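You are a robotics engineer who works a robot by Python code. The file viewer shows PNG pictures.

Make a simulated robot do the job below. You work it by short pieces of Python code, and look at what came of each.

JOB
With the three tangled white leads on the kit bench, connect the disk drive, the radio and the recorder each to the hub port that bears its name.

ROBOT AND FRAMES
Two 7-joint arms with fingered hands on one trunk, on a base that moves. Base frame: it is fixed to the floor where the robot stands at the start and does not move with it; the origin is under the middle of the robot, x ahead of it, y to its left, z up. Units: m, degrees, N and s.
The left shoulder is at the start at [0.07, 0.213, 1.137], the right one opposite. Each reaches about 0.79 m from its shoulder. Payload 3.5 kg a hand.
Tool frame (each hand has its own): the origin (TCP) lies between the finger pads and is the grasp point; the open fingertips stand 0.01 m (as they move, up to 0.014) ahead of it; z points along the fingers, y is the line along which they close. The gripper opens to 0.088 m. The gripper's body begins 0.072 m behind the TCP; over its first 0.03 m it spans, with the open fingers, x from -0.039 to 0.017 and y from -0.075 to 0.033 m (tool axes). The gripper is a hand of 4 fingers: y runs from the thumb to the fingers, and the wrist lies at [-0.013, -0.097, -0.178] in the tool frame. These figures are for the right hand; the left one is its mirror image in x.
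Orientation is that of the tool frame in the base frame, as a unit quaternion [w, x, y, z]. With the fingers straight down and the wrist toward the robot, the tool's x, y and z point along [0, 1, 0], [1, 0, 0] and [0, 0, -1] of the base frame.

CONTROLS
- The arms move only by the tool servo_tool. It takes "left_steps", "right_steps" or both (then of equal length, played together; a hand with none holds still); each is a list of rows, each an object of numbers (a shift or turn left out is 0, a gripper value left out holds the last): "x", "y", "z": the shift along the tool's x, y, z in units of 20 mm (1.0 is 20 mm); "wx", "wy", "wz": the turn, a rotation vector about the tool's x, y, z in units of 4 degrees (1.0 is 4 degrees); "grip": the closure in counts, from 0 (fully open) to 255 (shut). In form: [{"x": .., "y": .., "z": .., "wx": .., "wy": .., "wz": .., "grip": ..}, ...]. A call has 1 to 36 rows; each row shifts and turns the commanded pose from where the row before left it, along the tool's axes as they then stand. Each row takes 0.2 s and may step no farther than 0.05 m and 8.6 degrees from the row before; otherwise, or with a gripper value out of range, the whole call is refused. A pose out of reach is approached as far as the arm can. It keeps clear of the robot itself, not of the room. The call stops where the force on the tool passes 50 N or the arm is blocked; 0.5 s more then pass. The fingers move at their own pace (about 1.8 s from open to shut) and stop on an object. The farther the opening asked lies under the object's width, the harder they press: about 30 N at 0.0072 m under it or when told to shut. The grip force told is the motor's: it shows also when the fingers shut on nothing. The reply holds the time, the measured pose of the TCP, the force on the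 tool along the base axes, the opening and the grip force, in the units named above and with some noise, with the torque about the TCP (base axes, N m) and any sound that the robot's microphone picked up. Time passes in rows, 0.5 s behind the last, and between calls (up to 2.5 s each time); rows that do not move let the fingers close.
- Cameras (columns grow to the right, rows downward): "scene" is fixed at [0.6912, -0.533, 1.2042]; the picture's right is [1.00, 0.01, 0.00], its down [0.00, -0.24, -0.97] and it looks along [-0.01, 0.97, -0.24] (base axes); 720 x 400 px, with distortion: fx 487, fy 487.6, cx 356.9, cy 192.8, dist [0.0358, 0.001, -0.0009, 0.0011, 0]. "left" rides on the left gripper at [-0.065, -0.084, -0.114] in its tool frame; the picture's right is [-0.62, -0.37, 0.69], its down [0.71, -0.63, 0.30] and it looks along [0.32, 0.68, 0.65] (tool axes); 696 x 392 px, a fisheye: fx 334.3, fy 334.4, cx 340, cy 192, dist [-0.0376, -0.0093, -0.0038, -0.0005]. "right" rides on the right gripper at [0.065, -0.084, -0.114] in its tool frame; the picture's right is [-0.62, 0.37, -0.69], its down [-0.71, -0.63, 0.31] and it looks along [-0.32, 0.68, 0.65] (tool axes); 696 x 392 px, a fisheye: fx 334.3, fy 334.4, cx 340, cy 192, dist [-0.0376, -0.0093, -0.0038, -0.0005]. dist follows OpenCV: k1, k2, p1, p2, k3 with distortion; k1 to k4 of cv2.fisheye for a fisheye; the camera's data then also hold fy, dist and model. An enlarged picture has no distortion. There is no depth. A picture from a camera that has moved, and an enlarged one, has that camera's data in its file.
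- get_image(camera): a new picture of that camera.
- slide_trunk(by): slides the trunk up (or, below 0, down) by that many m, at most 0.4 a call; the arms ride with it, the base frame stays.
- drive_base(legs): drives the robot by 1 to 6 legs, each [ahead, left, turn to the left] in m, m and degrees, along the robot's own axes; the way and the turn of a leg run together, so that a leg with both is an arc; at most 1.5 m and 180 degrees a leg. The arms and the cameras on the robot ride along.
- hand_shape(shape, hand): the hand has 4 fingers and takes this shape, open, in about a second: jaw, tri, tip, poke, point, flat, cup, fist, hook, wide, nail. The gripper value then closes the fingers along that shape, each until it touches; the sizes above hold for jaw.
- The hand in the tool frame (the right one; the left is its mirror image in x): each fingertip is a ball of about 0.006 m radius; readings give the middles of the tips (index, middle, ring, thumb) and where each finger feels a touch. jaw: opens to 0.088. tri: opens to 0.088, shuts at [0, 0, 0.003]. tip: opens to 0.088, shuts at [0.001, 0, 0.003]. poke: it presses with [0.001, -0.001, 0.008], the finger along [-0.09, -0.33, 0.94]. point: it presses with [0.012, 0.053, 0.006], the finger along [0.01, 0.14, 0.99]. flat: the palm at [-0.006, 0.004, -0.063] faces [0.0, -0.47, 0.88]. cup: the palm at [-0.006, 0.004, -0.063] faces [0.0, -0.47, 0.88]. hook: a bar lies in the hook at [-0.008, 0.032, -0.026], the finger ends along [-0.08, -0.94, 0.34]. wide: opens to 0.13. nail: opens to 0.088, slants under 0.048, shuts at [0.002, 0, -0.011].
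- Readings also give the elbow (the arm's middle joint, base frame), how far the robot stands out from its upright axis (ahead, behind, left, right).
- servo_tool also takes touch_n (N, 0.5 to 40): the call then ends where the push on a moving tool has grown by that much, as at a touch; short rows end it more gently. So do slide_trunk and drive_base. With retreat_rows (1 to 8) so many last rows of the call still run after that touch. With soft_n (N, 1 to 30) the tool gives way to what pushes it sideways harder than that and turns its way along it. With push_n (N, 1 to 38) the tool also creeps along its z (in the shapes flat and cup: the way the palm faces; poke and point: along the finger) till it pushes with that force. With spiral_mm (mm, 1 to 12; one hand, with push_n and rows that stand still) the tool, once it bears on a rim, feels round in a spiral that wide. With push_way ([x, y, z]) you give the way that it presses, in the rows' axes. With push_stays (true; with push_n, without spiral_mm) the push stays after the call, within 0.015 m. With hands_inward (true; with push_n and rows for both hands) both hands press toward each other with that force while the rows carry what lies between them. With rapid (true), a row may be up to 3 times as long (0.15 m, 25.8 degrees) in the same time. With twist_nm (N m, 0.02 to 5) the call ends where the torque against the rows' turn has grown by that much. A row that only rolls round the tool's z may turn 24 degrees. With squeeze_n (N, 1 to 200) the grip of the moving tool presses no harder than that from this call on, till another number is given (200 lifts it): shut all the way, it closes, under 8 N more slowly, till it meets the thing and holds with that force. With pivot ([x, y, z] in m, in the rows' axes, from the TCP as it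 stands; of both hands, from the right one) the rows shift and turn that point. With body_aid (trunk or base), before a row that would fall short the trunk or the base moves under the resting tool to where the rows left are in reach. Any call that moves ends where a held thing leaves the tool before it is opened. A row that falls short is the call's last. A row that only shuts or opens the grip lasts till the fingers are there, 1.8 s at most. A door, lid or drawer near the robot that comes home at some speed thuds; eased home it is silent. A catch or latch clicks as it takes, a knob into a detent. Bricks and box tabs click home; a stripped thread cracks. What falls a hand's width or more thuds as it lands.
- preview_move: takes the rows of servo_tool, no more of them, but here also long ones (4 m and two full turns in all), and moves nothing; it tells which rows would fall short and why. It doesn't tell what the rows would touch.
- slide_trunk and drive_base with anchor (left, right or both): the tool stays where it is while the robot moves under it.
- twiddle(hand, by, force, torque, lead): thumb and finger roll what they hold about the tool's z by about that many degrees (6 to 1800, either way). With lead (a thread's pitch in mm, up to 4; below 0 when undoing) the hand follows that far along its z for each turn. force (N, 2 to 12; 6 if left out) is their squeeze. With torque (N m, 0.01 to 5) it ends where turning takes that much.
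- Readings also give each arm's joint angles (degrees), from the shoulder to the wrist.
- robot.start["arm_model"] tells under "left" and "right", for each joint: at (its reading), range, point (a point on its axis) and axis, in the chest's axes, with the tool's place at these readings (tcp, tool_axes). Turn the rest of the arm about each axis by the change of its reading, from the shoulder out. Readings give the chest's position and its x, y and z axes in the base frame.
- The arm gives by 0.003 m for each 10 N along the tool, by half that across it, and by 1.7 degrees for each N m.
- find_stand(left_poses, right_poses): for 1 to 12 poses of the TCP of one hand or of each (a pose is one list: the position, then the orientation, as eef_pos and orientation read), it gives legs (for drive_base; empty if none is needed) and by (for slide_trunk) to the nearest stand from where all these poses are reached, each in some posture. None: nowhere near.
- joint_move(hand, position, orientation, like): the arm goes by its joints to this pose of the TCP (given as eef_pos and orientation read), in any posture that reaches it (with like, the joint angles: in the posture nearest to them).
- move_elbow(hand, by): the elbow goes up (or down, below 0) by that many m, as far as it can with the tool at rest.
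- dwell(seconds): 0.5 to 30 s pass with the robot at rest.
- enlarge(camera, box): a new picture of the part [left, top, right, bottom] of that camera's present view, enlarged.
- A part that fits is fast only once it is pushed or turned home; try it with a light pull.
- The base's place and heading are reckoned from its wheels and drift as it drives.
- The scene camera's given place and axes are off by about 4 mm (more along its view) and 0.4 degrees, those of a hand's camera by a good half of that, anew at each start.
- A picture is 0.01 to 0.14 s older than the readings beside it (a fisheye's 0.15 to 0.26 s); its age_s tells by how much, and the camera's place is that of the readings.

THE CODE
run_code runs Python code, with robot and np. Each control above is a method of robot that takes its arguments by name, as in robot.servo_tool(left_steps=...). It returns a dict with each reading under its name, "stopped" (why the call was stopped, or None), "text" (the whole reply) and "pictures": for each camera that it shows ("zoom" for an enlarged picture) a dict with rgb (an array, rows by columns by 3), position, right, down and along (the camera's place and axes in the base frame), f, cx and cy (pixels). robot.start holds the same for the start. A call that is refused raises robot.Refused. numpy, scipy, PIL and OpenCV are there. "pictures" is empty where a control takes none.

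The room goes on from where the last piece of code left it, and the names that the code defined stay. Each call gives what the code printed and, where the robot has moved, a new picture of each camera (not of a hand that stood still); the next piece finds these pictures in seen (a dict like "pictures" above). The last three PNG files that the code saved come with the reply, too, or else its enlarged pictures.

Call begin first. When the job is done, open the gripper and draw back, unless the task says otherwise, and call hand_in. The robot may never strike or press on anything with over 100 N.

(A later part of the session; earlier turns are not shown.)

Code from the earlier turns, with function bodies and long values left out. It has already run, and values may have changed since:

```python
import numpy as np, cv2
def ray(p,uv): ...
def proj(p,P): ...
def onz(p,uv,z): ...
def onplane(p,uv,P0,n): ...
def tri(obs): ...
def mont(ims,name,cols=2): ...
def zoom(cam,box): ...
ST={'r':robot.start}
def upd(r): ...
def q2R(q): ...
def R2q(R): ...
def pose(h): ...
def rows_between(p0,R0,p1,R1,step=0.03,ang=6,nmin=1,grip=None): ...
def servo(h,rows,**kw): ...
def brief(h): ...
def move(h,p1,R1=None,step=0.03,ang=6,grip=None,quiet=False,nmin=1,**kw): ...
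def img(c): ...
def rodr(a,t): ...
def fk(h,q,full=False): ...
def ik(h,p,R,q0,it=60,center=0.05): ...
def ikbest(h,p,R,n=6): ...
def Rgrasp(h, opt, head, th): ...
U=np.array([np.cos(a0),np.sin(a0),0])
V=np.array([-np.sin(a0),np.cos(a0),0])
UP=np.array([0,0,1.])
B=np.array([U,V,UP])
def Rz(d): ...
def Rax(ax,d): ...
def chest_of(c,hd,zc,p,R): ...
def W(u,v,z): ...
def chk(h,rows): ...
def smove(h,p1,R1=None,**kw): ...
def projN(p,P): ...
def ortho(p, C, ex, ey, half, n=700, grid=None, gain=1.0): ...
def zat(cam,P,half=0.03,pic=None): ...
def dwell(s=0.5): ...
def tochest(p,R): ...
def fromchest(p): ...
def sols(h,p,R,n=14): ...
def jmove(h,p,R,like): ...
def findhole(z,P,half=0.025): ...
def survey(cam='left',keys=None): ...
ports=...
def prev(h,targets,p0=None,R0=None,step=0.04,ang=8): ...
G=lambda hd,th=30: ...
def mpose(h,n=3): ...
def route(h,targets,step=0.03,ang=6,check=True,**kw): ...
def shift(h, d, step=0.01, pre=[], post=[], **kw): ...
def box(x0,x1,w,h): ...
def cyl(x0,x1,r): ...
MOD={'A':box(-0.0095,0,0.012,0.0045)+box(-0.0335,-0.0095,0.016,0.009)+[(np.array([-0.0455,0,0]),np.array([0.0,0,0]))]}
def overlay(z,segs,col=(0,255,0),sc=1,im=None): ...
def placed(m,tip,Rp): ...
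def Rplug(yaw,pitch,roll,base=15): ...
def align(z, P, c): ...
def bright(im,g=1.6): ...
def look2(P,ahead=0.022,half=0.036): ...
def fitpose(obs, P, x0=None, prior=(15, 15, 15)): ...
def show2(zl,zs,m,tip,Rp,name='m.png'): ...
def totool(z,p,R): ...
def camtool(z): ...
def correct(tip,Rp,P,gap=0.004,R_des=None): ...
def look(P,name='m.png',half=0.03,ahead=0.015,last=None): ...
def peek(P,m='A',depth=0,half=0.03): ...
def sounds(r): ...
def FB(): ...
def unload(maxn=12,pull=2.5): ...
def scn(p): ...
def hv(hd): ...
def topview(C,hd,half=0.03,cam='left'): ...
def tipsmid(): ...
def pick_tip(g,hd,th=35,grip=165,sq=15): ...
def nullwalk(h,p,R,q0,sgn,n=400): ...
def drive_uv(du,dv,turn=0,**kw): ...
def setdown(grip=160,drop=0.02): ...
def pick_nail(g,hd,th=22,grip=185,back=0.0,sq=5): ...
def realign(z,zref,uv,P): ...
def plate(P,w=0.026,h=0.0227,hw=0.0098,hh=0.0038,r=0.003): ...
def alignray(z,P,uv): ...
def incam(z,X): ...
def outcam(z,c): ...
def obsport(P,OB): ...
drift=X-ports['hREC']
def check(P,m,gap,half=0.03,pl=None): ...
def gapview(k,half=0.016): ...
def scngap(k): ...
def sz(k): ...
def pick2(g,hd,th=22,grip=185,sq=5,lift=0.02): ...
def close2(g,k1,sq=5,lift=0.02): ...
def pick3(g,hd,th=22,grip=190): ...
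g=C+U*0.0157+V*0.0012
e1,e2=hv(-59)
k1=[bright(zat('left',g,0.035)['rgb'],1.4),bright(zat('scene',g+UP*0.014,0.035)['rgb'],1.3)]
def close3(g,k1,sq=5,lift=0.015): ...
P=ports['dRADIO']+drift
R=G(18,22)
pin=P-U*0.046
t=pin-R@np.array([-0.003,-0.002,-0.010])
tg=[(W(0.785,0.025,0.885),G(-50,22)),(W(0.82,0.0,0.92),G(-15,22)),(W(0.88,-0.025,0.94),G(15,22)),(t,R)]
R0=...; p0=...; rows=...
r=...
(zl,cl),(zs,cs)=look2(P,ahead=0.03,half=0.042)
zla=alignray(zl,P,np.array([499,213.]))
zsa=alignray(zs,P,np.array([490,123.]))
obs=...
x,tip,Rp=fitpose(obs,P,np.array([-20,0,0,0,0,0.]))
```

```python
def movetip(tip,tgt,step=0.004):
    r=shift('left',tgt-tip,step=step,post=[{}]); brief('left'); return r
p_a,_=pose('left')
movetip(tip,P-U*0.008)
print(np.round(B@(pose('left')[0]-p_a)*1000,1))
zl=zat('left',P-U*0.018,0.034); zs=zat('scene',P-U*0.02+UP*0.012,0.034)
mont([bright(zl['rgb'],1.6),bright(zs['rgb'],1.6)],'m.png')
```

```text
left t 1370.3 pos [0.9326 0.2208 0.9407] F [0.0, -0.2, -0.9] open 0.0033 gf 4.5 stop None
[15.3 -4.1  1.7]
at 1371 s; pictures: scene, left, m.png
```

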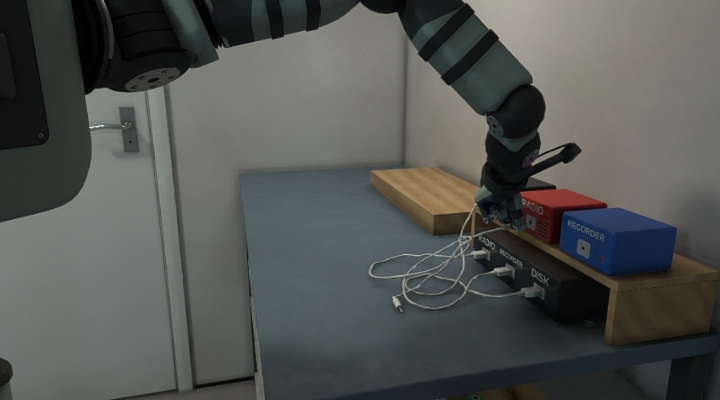

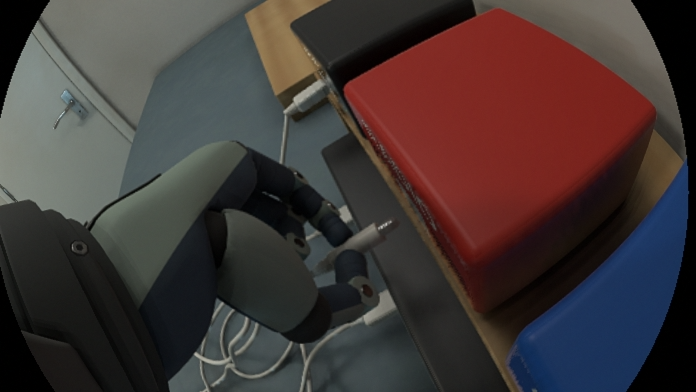

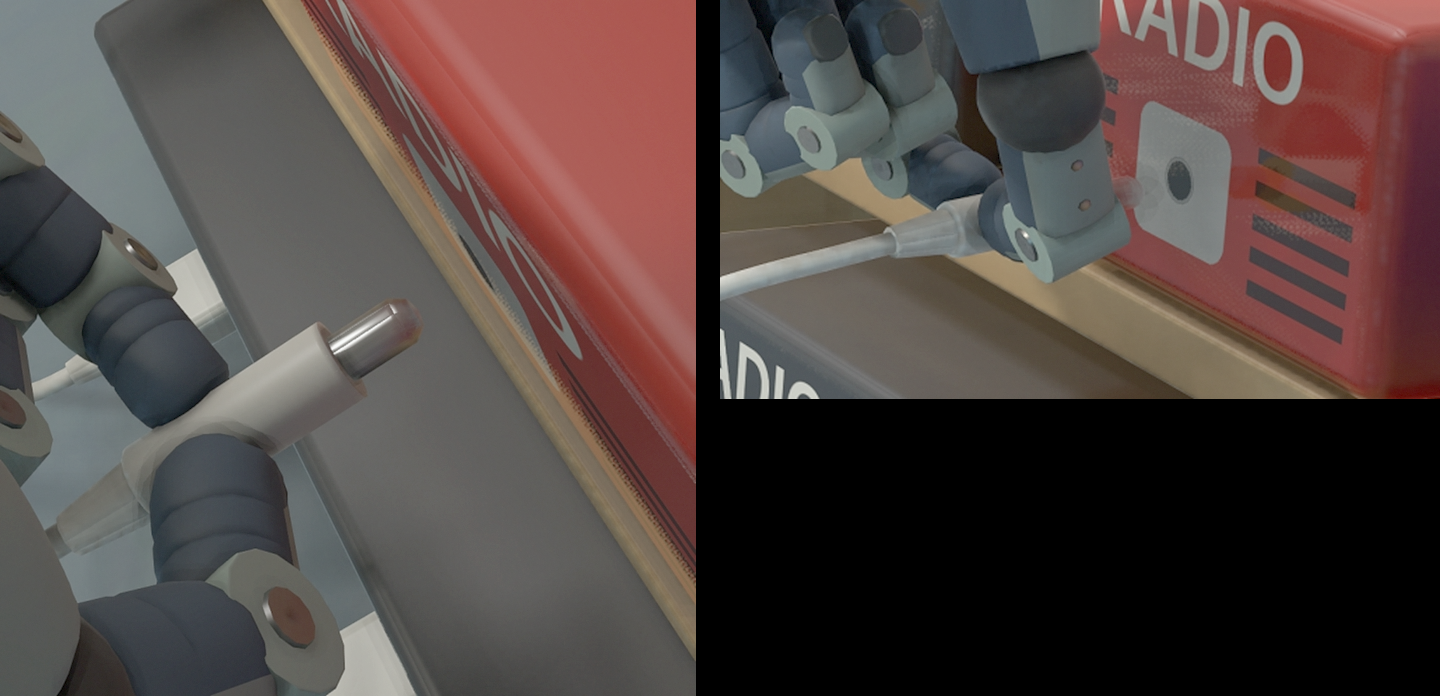

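```python
MOD['J2']=cyl(-0.0095,-0.001,0.00275)+cyl(-0.035,-0.0095,0.00515)+cyl(-0.0445,-0.0445,0.0026)
zla=alignray(zl,P,np.array([472,256.])); zsa=alignray(zs,P,np.array([460,181.]))
obs=[(zla,np.array([412,314.]),(0,0,0),1),(zla,np.array([343,358.]),(-9.5,0,0),1),(zla,np.array([64,535.]),(-44.5,0,0),0.6),
     (zsa,np.array([423,190.]),(0,0,0),1),(zsa,np.array([173,242.]),(-44.5,0,0),1)]
x,tip,Rp=fitpose(obs,P,np.array([-8,0,0,0,5,0.]))
mont([overlay(zla,placed('J2',tip,Rp)+plate(P,hw=0.0068,hh=0.0068),im=bright(zl['rgb'],1.6)),overlay(zsa,placed('J2',tip,Rp)+plate(P,hw=0.0068,hh=0.0068),im=bright(zs['rgb'],1.6))],'m.png')
print(ST['r']['left_fingertips'],ST['r'].get('left_touch'))
```

```text
tip-port (u,v,z mm), yaw,pitch,roll: [-8.1 -2.  -0.3 -1.6  7.   0. ] sd [ 0.1  0.3  0.3  0.6  0.5 15. ] res mm [ 0.2 -0.2 -0.5  0.4  0.7 -0.  -0.1  0.  -0.1 -0.2]
[[-0.0028, 0.006, -0.0092], [0.0072, -0.0021, -0.0483], [0.0211, -0.0047, -0.0546], [-0.0023, -0.0108, -0.0117]] [[-0.0024, 0.002, -0.0083], None, None, [-0.0021, -0.0054, -0.0095]]
at 1371 s; pictures: m.png
```

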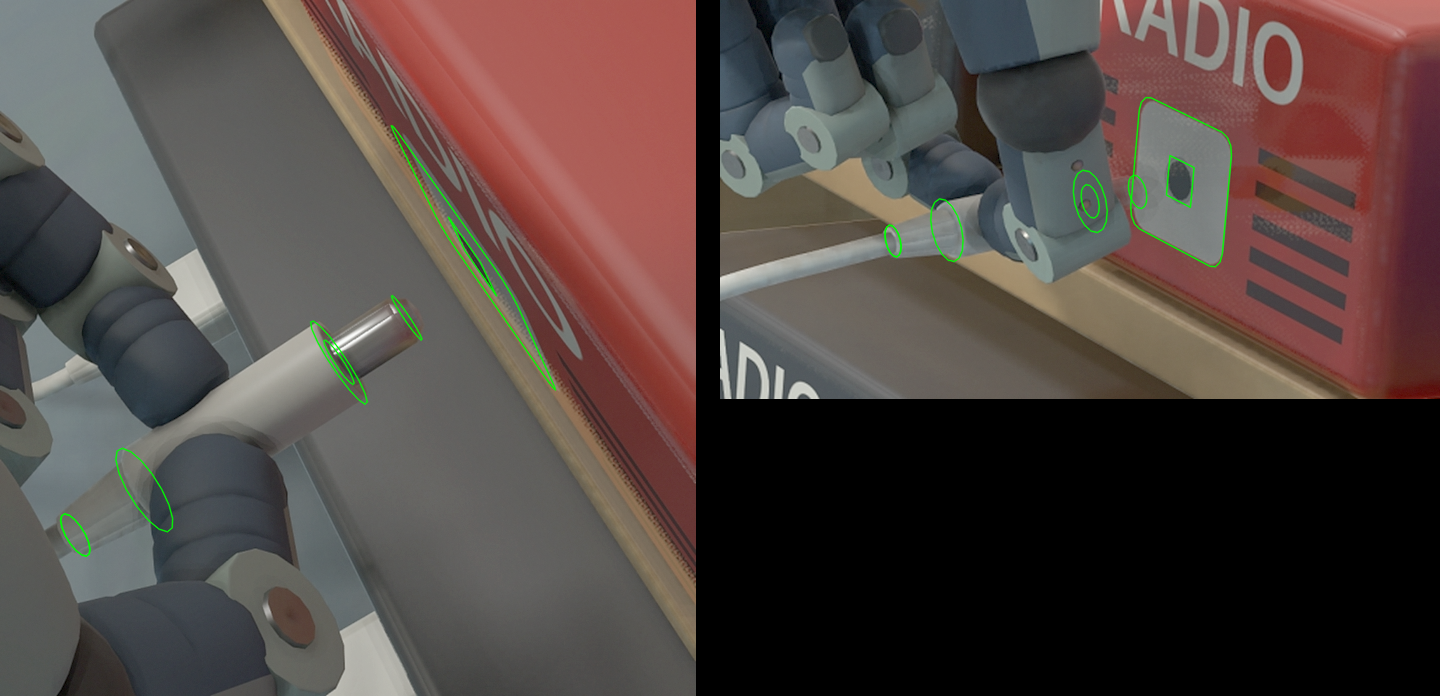

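```python
p_ref=pose('left')[0]-(tip-P)   # TCP place at which the tip is at the hole's mouth
def off(): return B@(pose('left')[0]-p_ref)*1000
shift('left',U*0.003+V*0.002+UP*0.0003,step=0.002,post=[{}]); o=off(); print(np.round(o,1))
shift('left',U*0.002-V*o[1]*0.0008-UP*o[2]*0.0008,step=0.002,post=[{}]); o=off(); print(np.round(o,1))
zs0=zat('scene',P-U*0.02+UP*0.012,0.034)
p_start=pose('left')[0]
r=shift('left',U*0.013,step=0.0008,touch_n=4); brief('left'); print(np.round(off(),1),np.round(FB(),1),sounds(r))
zl=zat('left',P-U*0.018,0.034); zs=zat('scene',P-U*0.02+UP*0.012,0.034)
mont([bright(zl['rgb'],1.6),bright(zs['rgb'],1.6),bright(zs0['rgb'],1.6)],'m.png')
```

```text
[-6.3  0.9  2.2]
[-4.8  0.2 -2.3]
left t 1378.4 pos [0.9424 0.2242 0.9399] F [-1.6, -1.3, -0.2] open 0.0021 gf 9.8 stop stopped in row 13 (left hand): the force on the tool changed by as much as was asked; the commanded pose now lies on the row's line, as far along as the tool got
[ 2.2 -1.3 -1.1] [-1.9 -0.8 -0.2] []
at 1379 s; pictures: scene, left, m.png
```

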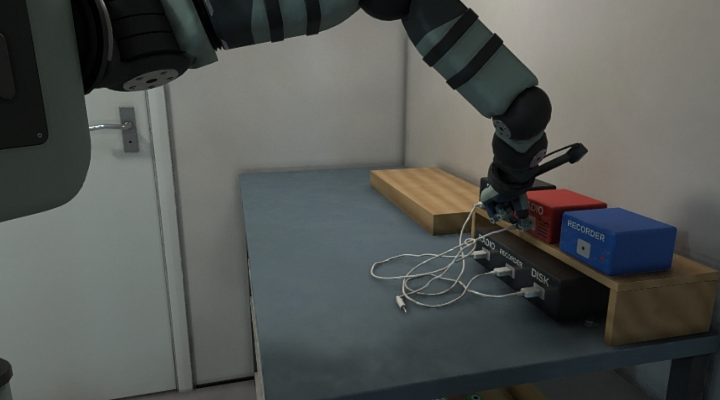

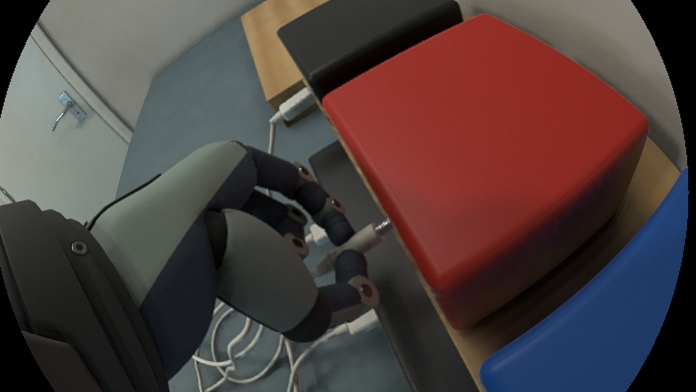

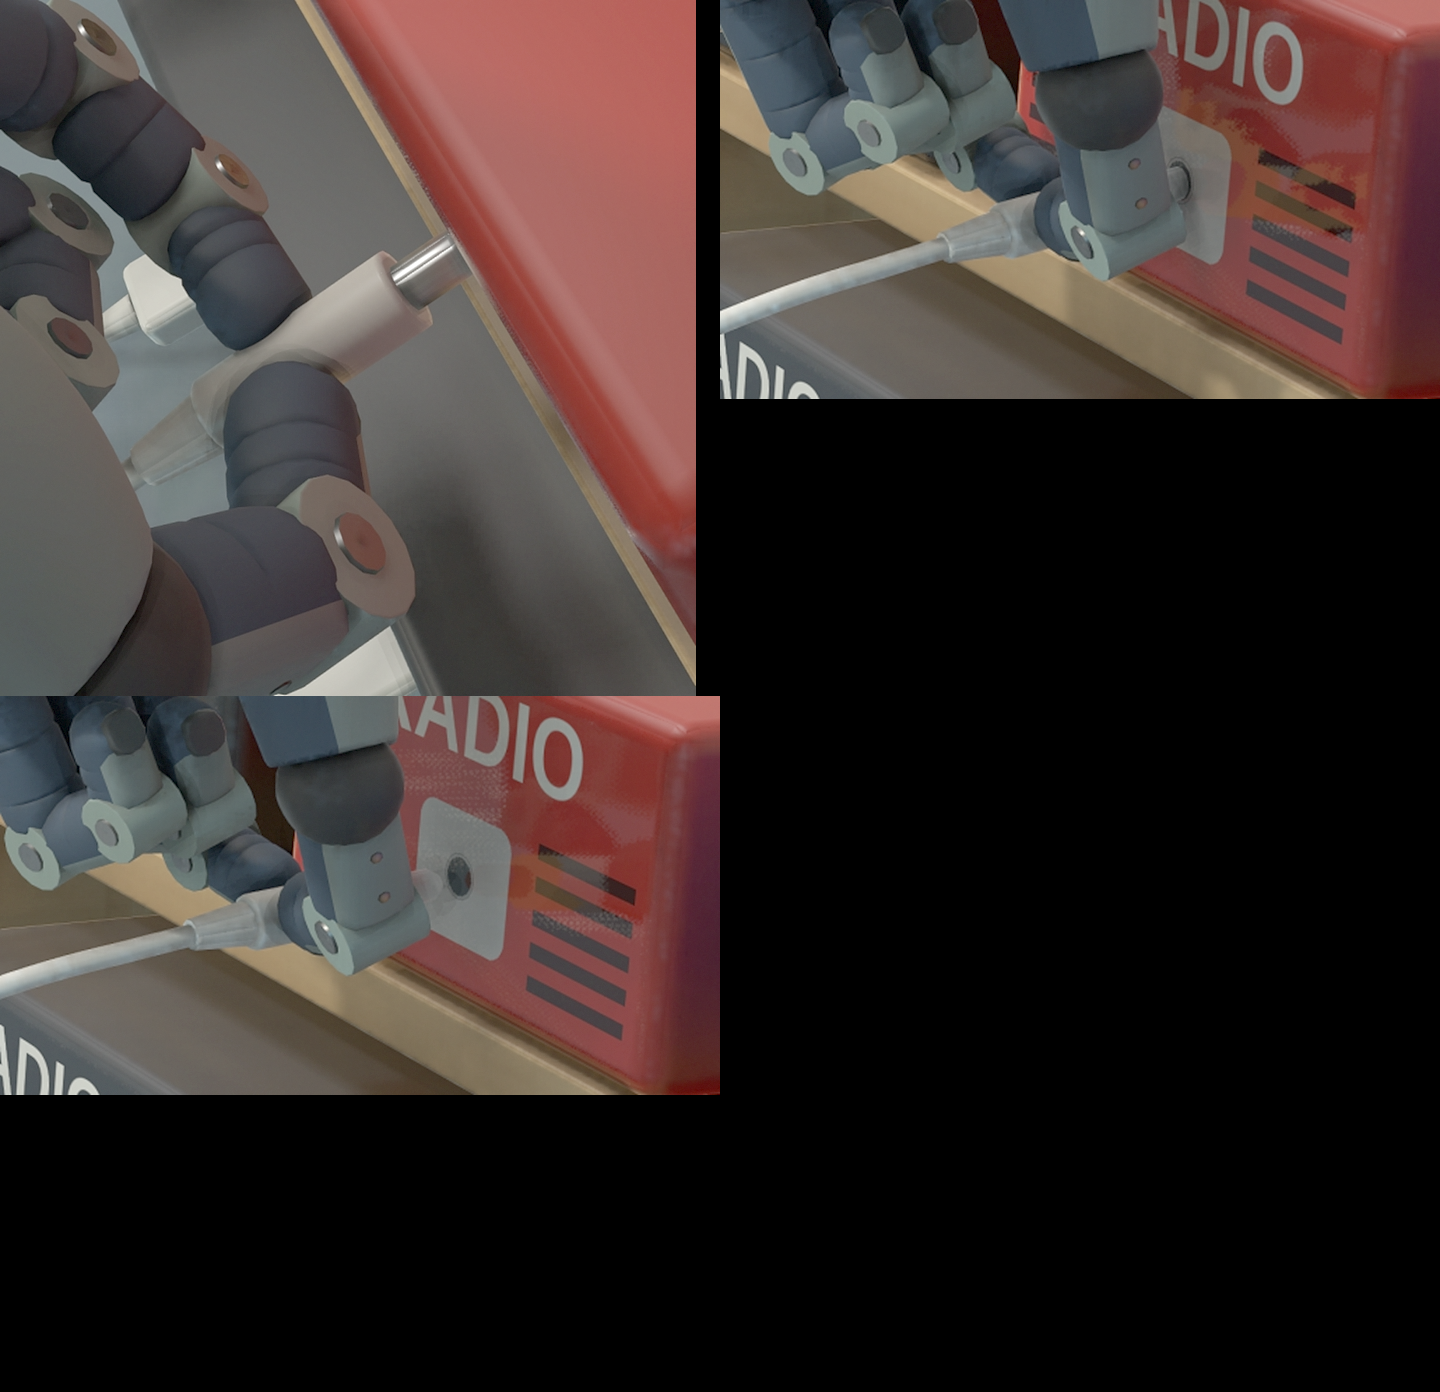

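```python
shift('left',UP*0.0028+V*0.0006,step=0.0008,post=[{}]); print(np.round(off(),1),np.round(FB(),1))
zs0=zat('scene',P-U*0.02+UP*0.012,0.034); zl0=zat('left',P-U*0.018,0.034)
print(ST['r']['left_fingertips'],ST['r'].get('left_touch'))
mont([bright(zl0['rgb'],1.6),bright(zs0['rgb'],1.6)],'m.png')
```

```text
[1.9 0.5 0.9] [-3.6 -1.4 -1.2]
[[-0.0048, 0.0053, -0.0098], [0.0069, -0.0027, -0.048], [0.0197, -0.004, -0.0545], [-0.0027, -0.0102, -0.0105]] [[-0.003, 0.0027, -0.0077], None, None, [-0.0047, -0.0069, -0.0068]]
at 1383 s; pictures: scene, m.png
```

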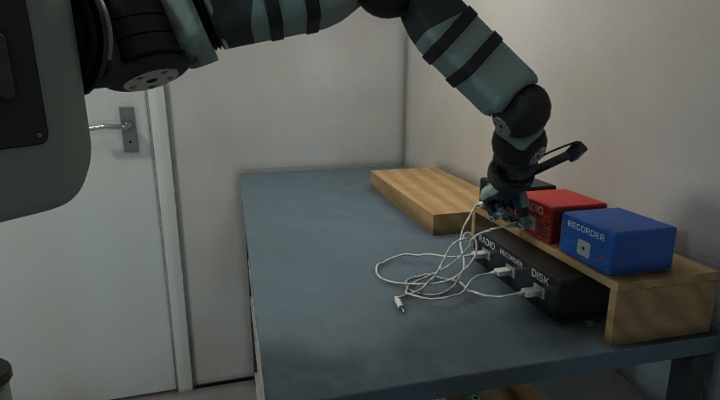

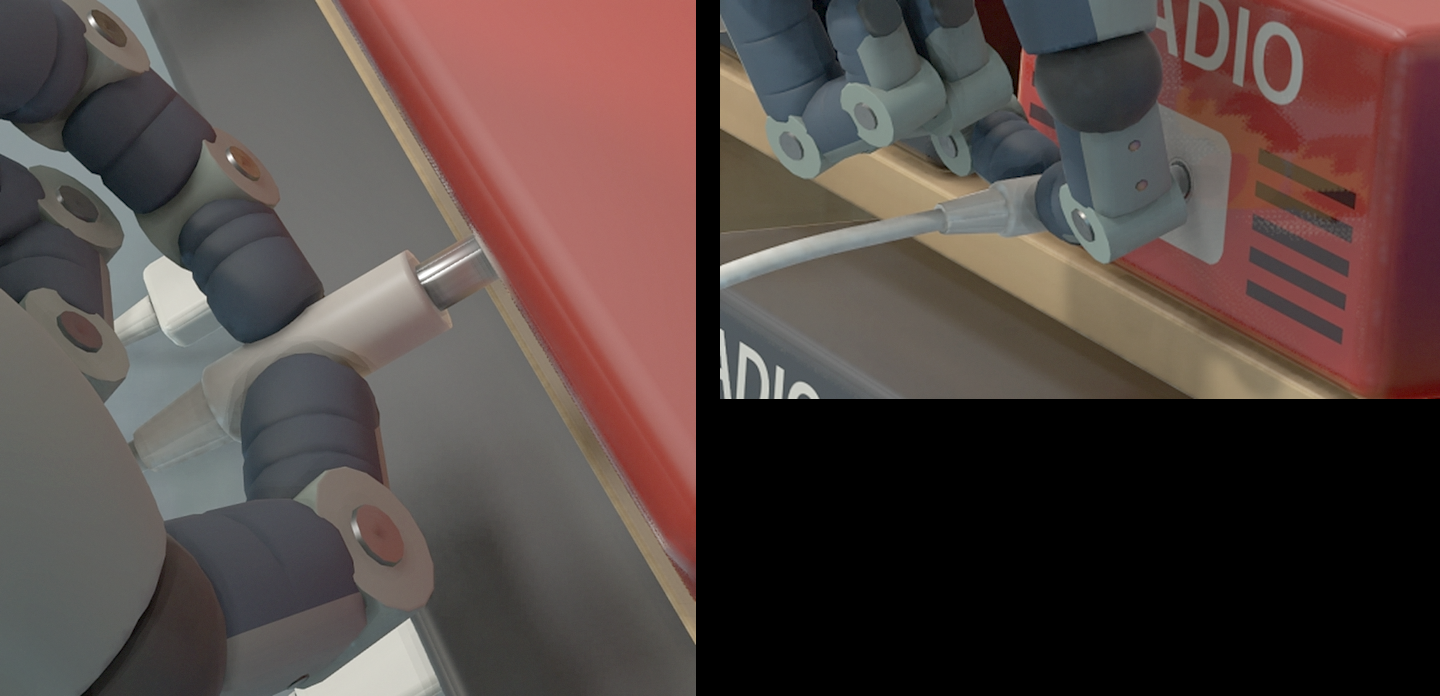

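```python
shift('left',UP*0.001+U*0.0003,step=0.001)
r=shift('left',U*0.010,step=0.0008,touch_n=6,squeeze_n=16); brief('left'); print(np.round(off(),1),np.round(FB(),1),sounds(r))
zs0=zat('scene',P-U*0.02+UP*0.012,0.034); zl0=zat('left',P-U*0.018,0.034)
print(ST['r']['left_fingertips'],ST['r'].get('left_touch'))
mont([bright(zl0['rgb'],1.6),bright(zs0['rgb'],1.6)],'m.png')
```

```text
left t 1388.3 pos [0.9454 0.2245 0.9428] F [-3.5, -3.1, -1.4] open 0.0022 gf 16.2 stop stopped in row 10 (left hand): the force on the tool changed by as much as was asked; the commanded pose now lies on the row's line, as far along as the tool got
[ 5.2 -1.8  1.8] [-4.2 -2.1 -1.4] []
[[-0.0031, 0.0054, -0.0095], [0.0069, -0.0027, -0.048], [0.0197, -0.004, -0.0545], [-0.0033, -0.0109, -0.0105]] [[-0.002, 0.0016, -0.0077], None, None, [-0.0052, -0.0073, -0.0071]]
at 1389 s; pictures: scene, left, m.png
```

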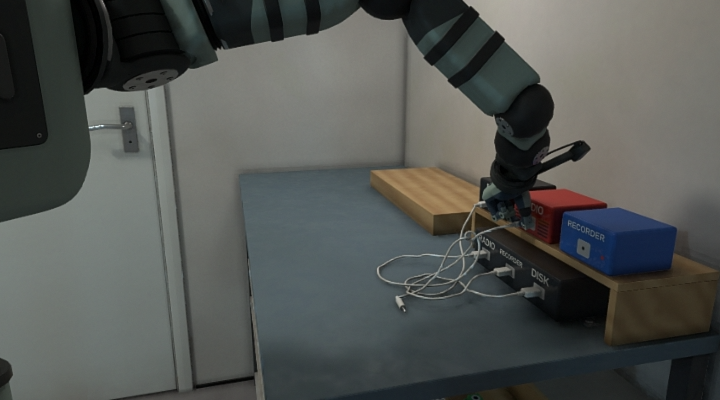

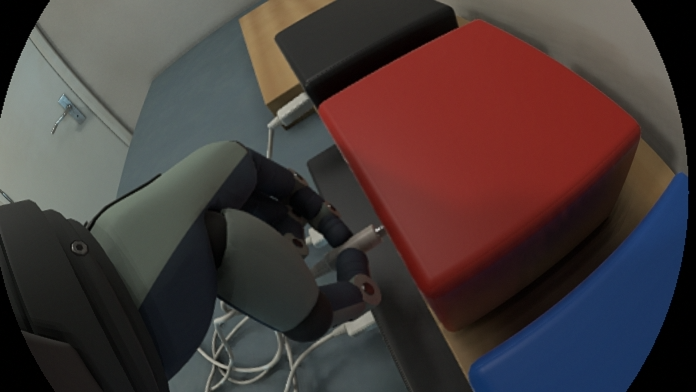

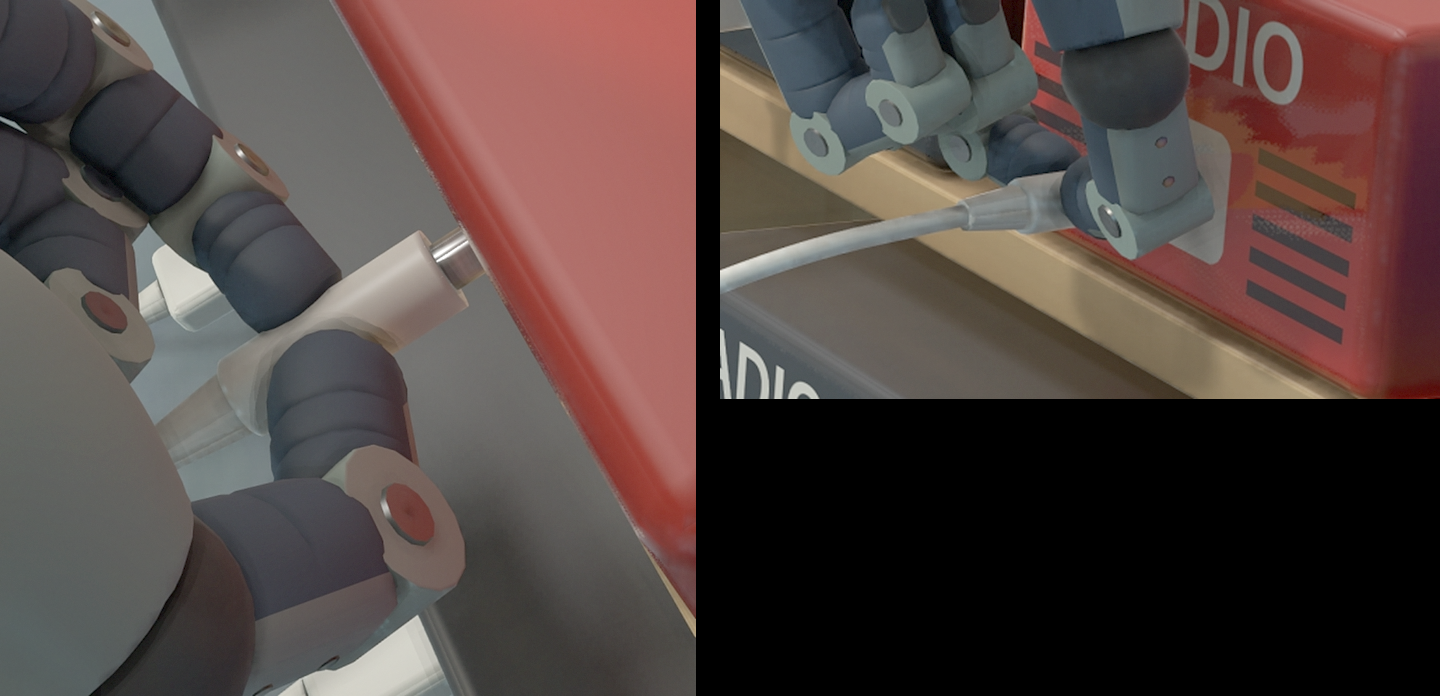

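```python
shift('left',V*0.0015+UP*0.0005+U*0.0005,step=0.001)
r=shift('left',U*0.010+V*0.0008,step=0.0008,touch_n=8); brief('left'); print(np.round(off(),1),np.round(FB(),1),sounds(r))
zs0=zat('scene',P-U*0.02+UP*0.012,0.034); zl0=zat('left',P-U*0.018,0.034)
print(ST['r']['left_fingertips'],ST['r'].get('left_touch'))
mont([bright(zl0['rgb'],1.6),bright(zs0['rgb'],1.6)],'m.png')
```

```text
left t 1394.8 pos [0.9503 0.226  0.9428] F [-5.5, -4.7, 0.5] open 0.0022 gf 15.8 stop stopped in row 13 (left hand): the force on the tool changed by as much as was asked; the commanded pose now lies on the row's line, as far along as the tool got
[10.3 -1.6  1.8] [-6.5 -3.1  0.5] []
[[-0.0031, 0.0054, -0.0095], [0.0069, -0.0027, -0.048], [0.0197, -0.004, -0.0545], [-0.0011, -0.0112, -0.0119]] [[-0.0031, 0.0024, -0.0076], None, None, [-0.0025, -0.0063, -0.0078]]
at 1396 s; pictures: scene, left, m.png
```

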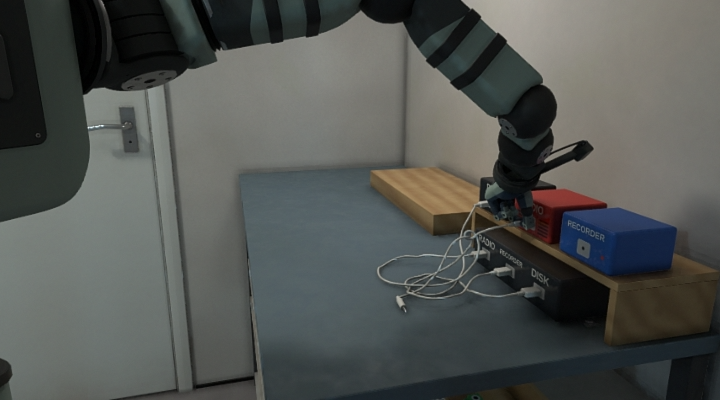

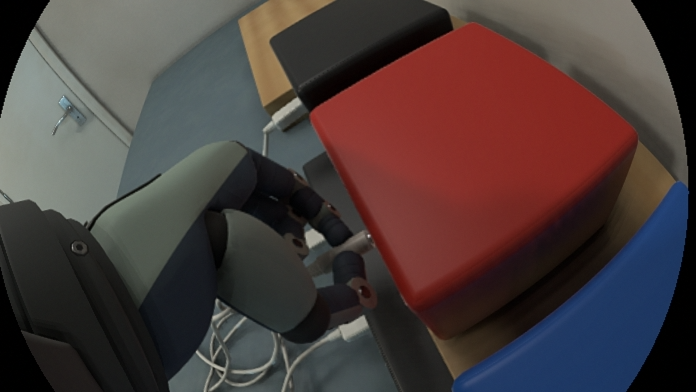

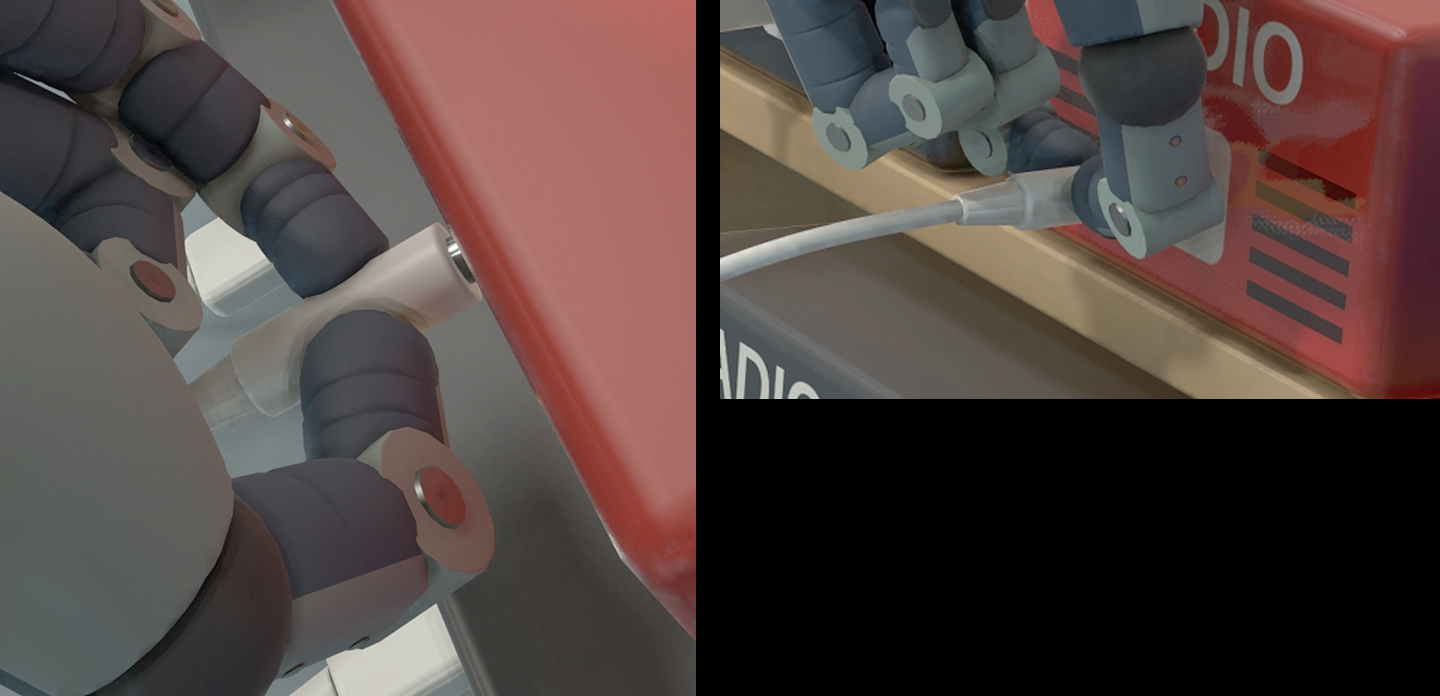

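```python
dl=zla['position']-zl['position']  # (zl was overwritten) recompute below
dsc=zsa['position']-zs['position']; print(dsc)
zs0a=dict(zs0); zs0a['position']=zs0['position']+dsc
# hand camera: plug silhouette points
def dirfit(z,pts,zz):
    Q=[onz(z,np.array(p,float),zz) for p in pts]; return [np.round(B@(q-P)*1000,1) for q in Q]
print('left edge',dirfit(zl0,[(232,347),(438,223)],P[2]))
print('right edge',dirfit(zl0,[(275,414),(481,300)],P[2]))
print('radio top edge',dirfit(zl0,[(335,5),(480,290),(618,545)],0.988))
for d in (0.004,0.006):
    print(d,proj(zs0a,P-U*(0.0445-d)),proj(zs0a,P-U*(0.035-d)))
print(ST['r']['text'][:900])
```

```text
[ 0.0005 -0.004  -0.0122]
left edge [array([-30.6,   5.1,   0. ]), array([-4.4,  5. ,  0. ])]
right edge [array([-28.7,  -4.8,   0. ]), array([-4.2, -5.8,  0. ])]
radio top edge [array([ 0.4,  3.4, 37.8]), array([ -0.3, -28.2,  37.8]), array([ -0.2, -48.5,  37.8])]
0.004 [237.9786 199.4262] [290.4788 195.0369]
0.006 [249.0562 198.5001] [301.4934 194.116 ]
t: 1394.8
left_eef_pos: [0.9503, 0.226, 0.9428]
left_orientation: [0.186, -0.148, 0.971, 0.026]
left_wrist_force: [-5.5, -4.7, 0.5]
left_ft_torque: [0.03, -0.04, -0.06]
left_opening: 0.0022
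left_grasp_force: 15.8
left_shape: nail
left_fingertips: [[-0.0031, 0.0054, -0.0095], [0.0069, -0.0027, -0.048], [0.0197, -0.004, -0.0545], [-0.0011, -0.0112, -0.0119]]
left_touch: [[-0.0031, 0.0024, -0.0076], -, -, [-0.0025, -0.0063, -0.0078]]
left_joint angles: [112.6, 37.3, -0.4, 68.4, 54.4, -13.1, 79.1]
left_elbow: [0.7154, 0.0726, 1.2968]
right_eef_pos: [0.3152, -0.4853, 0.5675]
right_orientation: [-0.333, 0.826, 0.398, -0.219]
right_wrist_force: [-0.3, 0.1, -0.9]
right_ft_torque: [0.02, -0.02, 0.0]
right_opening: 0.0812
right_grasp_force: 0.1
right_shape: nail
right_fingertips: [[0.0009, 0.0479, 0.0022], [-0.0072, -0.0033, -0.0389], [-0.021, -0.0066, -0.0473], [0.0, -0.0501, 0.0008]]
right_joint
at 1396 s; pictures: none, as the robot has not moved
```

```python
shift('left',-U*0.002-V*0.001,step=0.001,post=[{},{}]); print(np.round(off(),1),np.round(FB(),1))
servo('left',[{'grip':205}]); print(np.round(off(),1),np.round(FB(),1),ST['r']['left_opening'])
shift('left',-U*0.023-UP*0.002,step=0.003,touch_n=3); print(np.round(off(),1),np.round(FB(),1),ST['r']['stopped'])
shift('left',U*0.003,step=0.002,post=[{}]); print(np.round(off(),1),np.round(FB(),1))
zs0=zat('scene',P-U*0.02+UP*0.012,0.034); zl0=zat('left',P-U*0.022,0.034)
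mont([bright(zl0['rgb'],1.6),bright(zs0['rgb'],1.6)],'m.png')
```

```text
[10.1  0.6  1.6] [-6.4 -3.7 -1.9]
[ 9.3 -0.5  0.9] [-0.5 -0.4 -0.1] 0.0183
[-13.1   1.    0.8] [ 0.5 -0.  -0.3] None
[-11.2   2.7   0.1] [-0.4 -0.1 -0.4]
at 1405 s; pictures: scene, left, m.png
```

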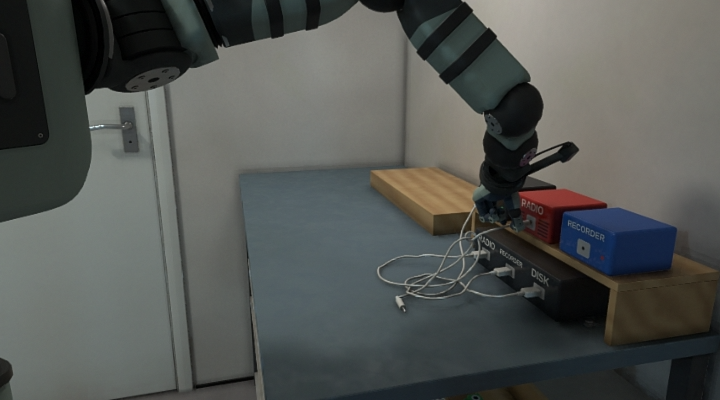

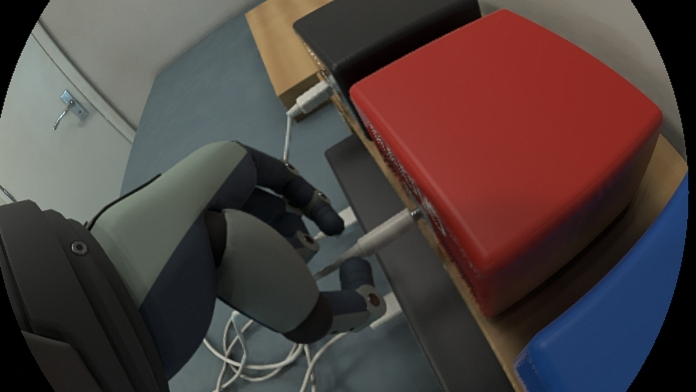

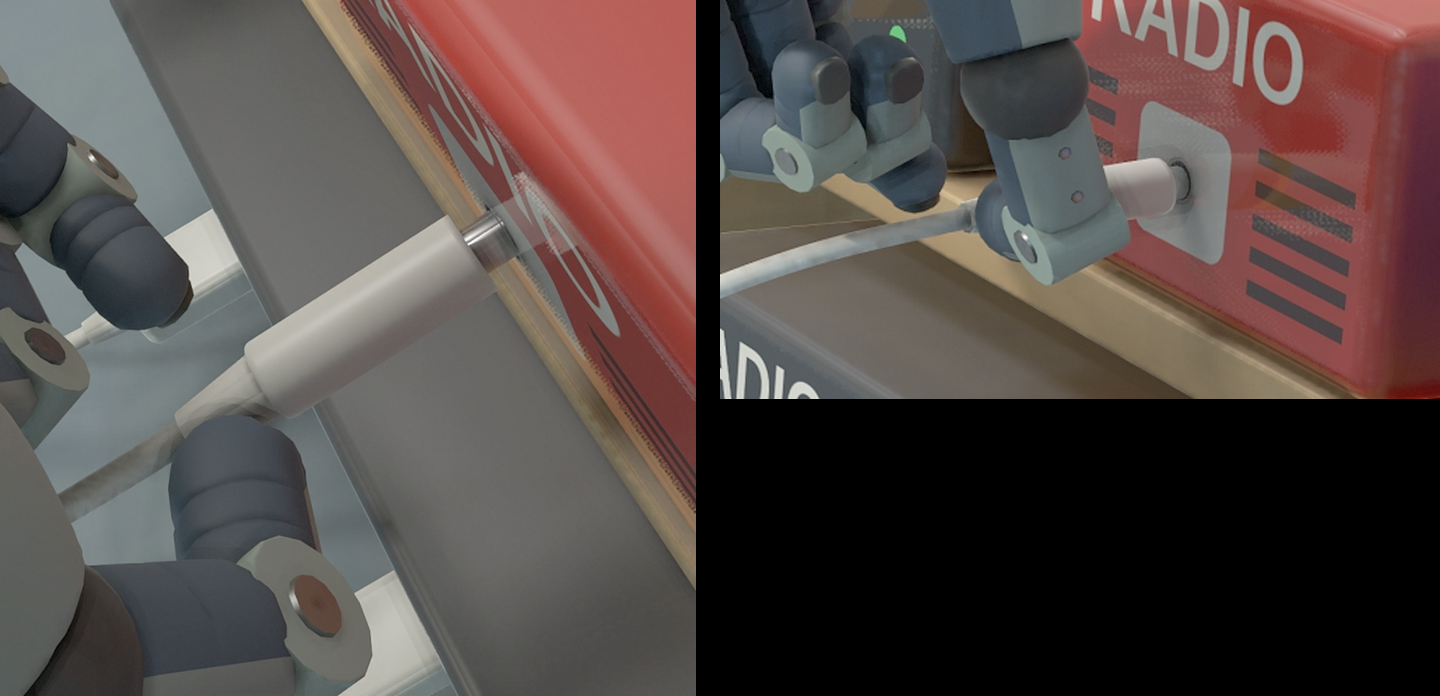

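```python
shift('left',-V*0.0018,step=0.001,post=[{}]); print(np.round(off(),1))
r=servo('left',[{'grip':255}]+[{}]*3,squeeze_n=10); print(np.round(off(),1),np.round(FB(),1),r['left_opening'],r['left_grasp_force'],r['left_fingertips'],r.get('left_touch'))
zs0=zat('scene',P-U*0.02+UP*0.012,0.034); zl0=zat('left',P-U*0.022,0.034)
mont([bright(zl0['rgb'],1.6),bright(zs0['rgb'],1.6)],'m.png')
```

```text
[-10.8  -1.7  -0. ]
[-11.2  -1.6   0.3] [-1.7 -0.5  0.2] 0.0008 4.8 [[-0.0035, 0.0043, -0.0094], [0.0075, -0.0016, -0.0479], [0.0218, -0.0055, -0.0535], [-0.0023, -0.01, -0.0118]] [[-0.0047, 0.0007, -0.0077], None, None, [-0.0056, -0.0058, -0.0078]]
at 1411 s; pictures: scene, left, m.png
```

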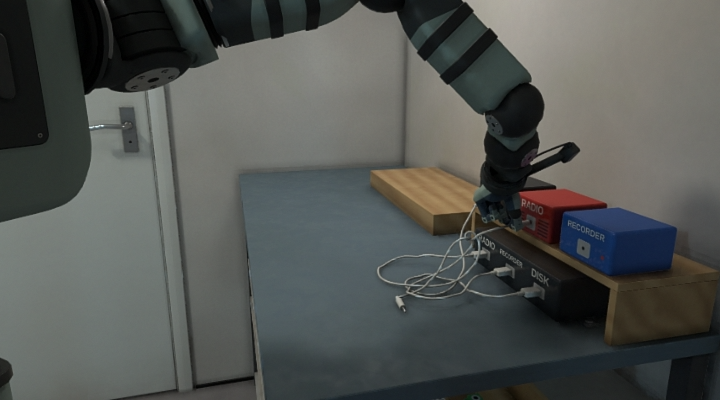

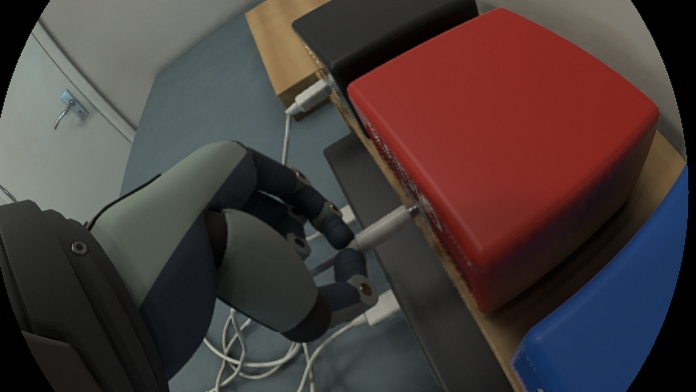

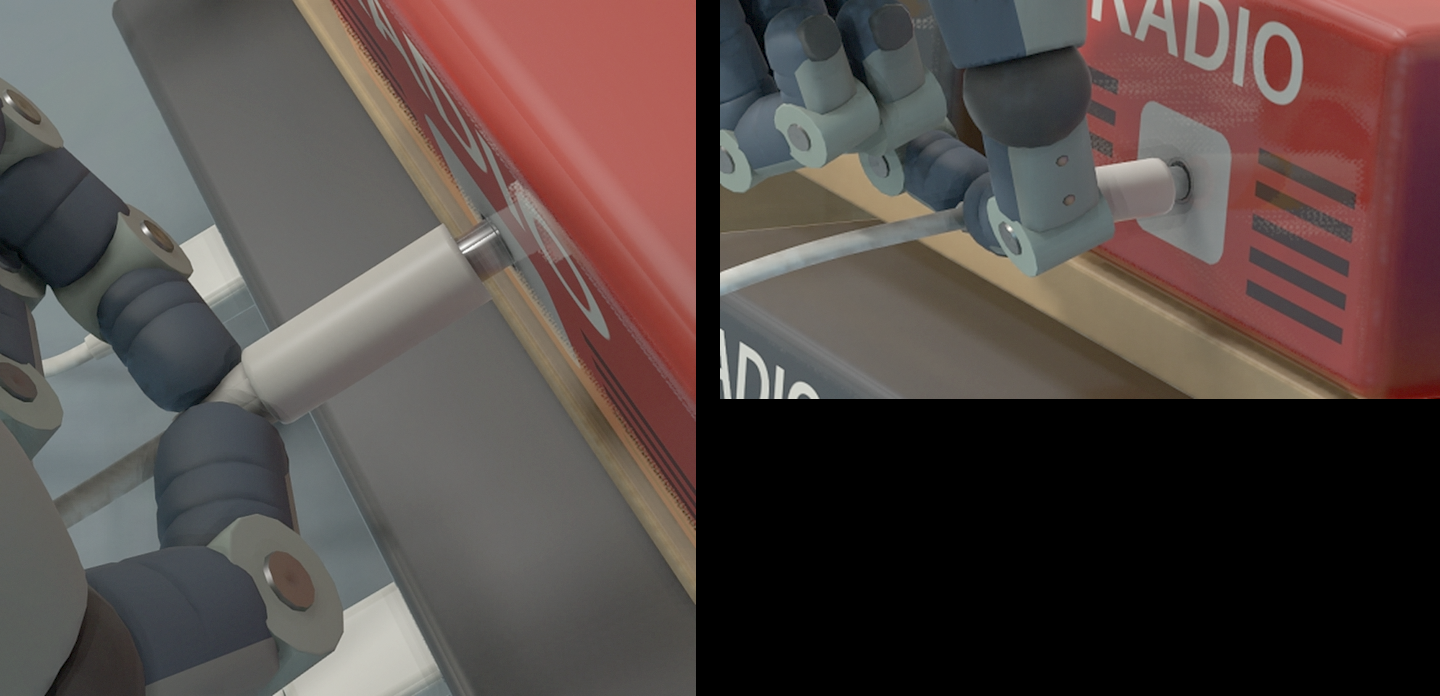

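```python
servo('left',[{'grip':215}])
shift('left',-UP*0.0025-U*0.0005+V*0.0005,step=0.001,post=[{}]); o=off(); print(np.round(o,1))
if o[2]>-2.0: shift('left',-UP*(o[2]+2.6)*0.0007,step=0.001,post=[{}]); print(np.round(off(),1))
r=servo('left',[{'grip':255}]+[{}]*3,squeeze_n=12); print(np.round(off(),1),np.round(FB(),1),r['left_opening'],r['left_grasp_force'],r['left_fingertips'],r.get('left_touch'))
shift('left',UP*0.002,step=0.001,post=[{},{}]); print(np.round(off(),1),np.round(FB(),1))
zs0=zat('scene',P-U*0.02+UP*0.012,0.034); zl0=zat('left',P-U*0.022,0.034)
mont([bright(zl0['rgb'],1.6),bright(zs0['rgb'],1.6)],'m.png')
```

```text
[-10.8  -0.6  -2.3]
[-12.3   1.4  -2.6] [-4.7  2.8 -0.2] 0.0018 12.0 [[-0.0092, 0.0034, -0.01], [0.007, -0.0032, -0.0478], [0.021, -0.0049, -0.0528], [-0.0023, -0.0089, -0.0123]] [[-0.0102, 0.0002, -0.0082], None, None, [-0.0038, -0.0052, -0.012]]
[-13.5   1.7  -2.2] [-3.5  2.6 -1.1]
at 1419 s; pictures: scene, left, m.png
```

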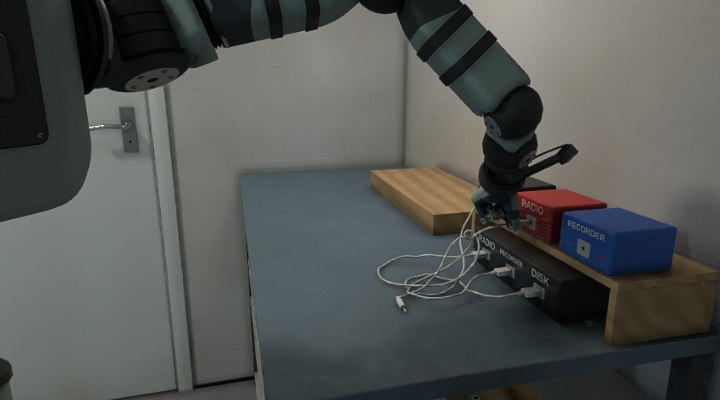

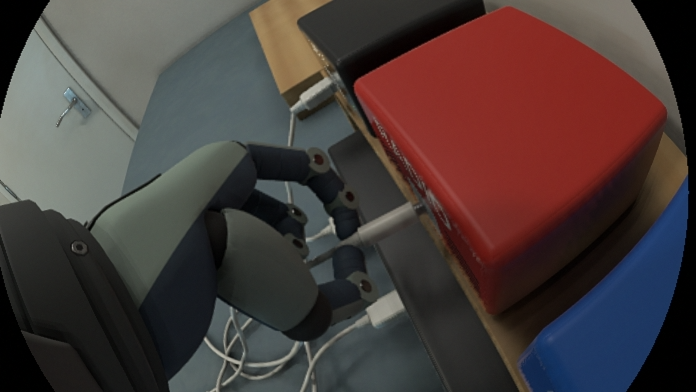

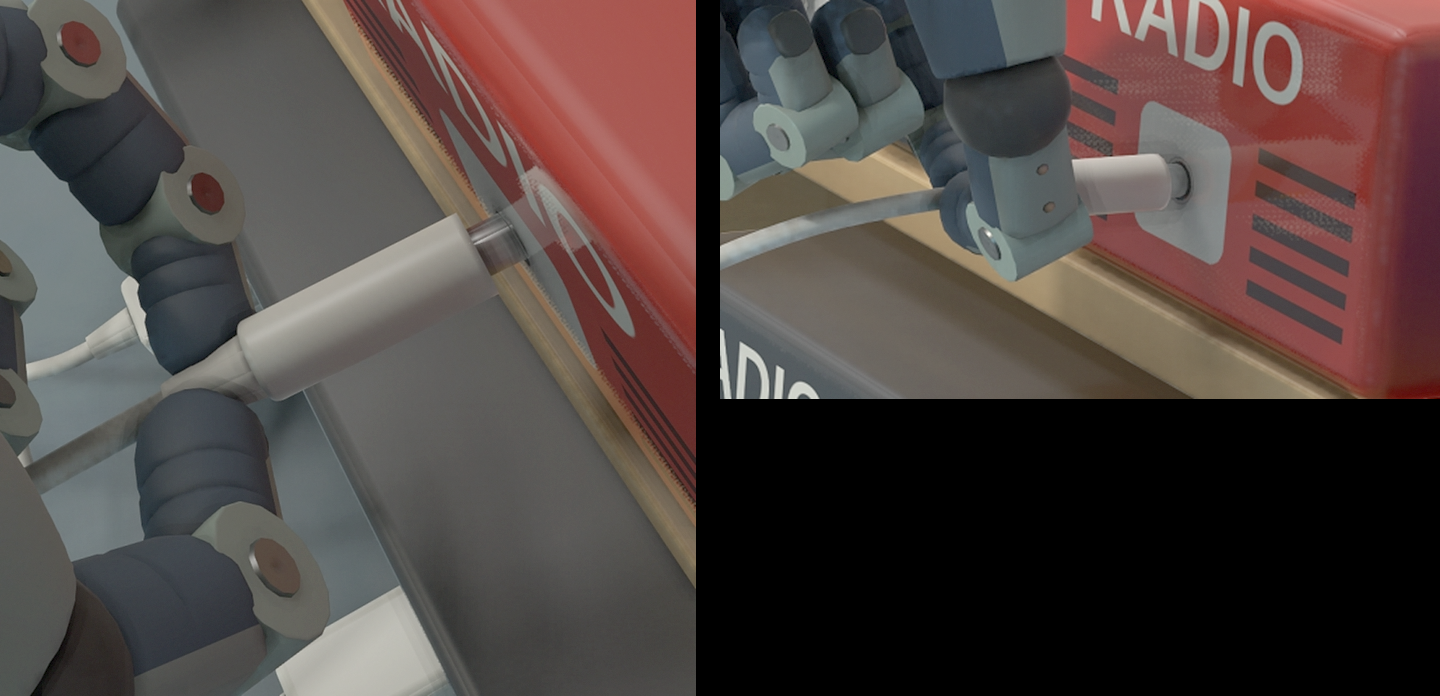

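```python
servo('left',[{'grip':212}]+[{}]*2,squeeze_n=5); print(np.round(off(),1),np.round(FB(),1),ST['r']['left_fingertips'])
o=off(); shift('left',-V*(o[1]+0.3)*0.0007+UP*(-1.5-o[2])*0.0007+U*(-12-o[0])*0.0007,step=0.001,post=[{}]); print(np.round(off(),1))
k1=[bright(zat('left',P-U*0.022,0.034)['rgb'],1.6),bright(zat('scene',P-U*0.02+UP*0.012,0.034)['rgb'],1.6)]
r=servo('left',[{'grip':255}]+[{}]*3,squeeze_n=5); print(np.round(off(),1),np.round(FB(),1),r['left_opening'],r['left_grasp_force'],r['left_fingertips'],r.get('left_touch'))
zs0=zat('scene',P-U*0.02+UP*0.012,0.034); zl0=zat('left',P-U*0.022,0.034)
mont(k1+[bright(zl0['rgb'],1.6),bright(zs0['rgb'],1.6)],'m.png')
```

```text
[-14.1   1.5  -2.3] [-0.7  0.5 -0.1] [[-0.0024, 0.0138, -0.0097], [0.0072, -0.0021, -0.04], [0.0223, -0.0061, -0.0465], [-0.0019, -0.0131, -0.012]]
[-10.6  -2.5  -1.1]
[-10.9  -2.3  -1.2] [-0.5 -0.6  0. ] 0.0027 4.8 [[-0.0023, 0.0067, -0.0103], [0.0076, -0.0033, -0.0472], [0.021, -0.0052, -0.0528], [-0.0022, -0.0092, -0.0119]] [[-0.003, 0.0024, -0.0086], None, None, [-0.0041, -0.005, -0.0091]]
at 1428 s; pictures: scene, left, m.png
```

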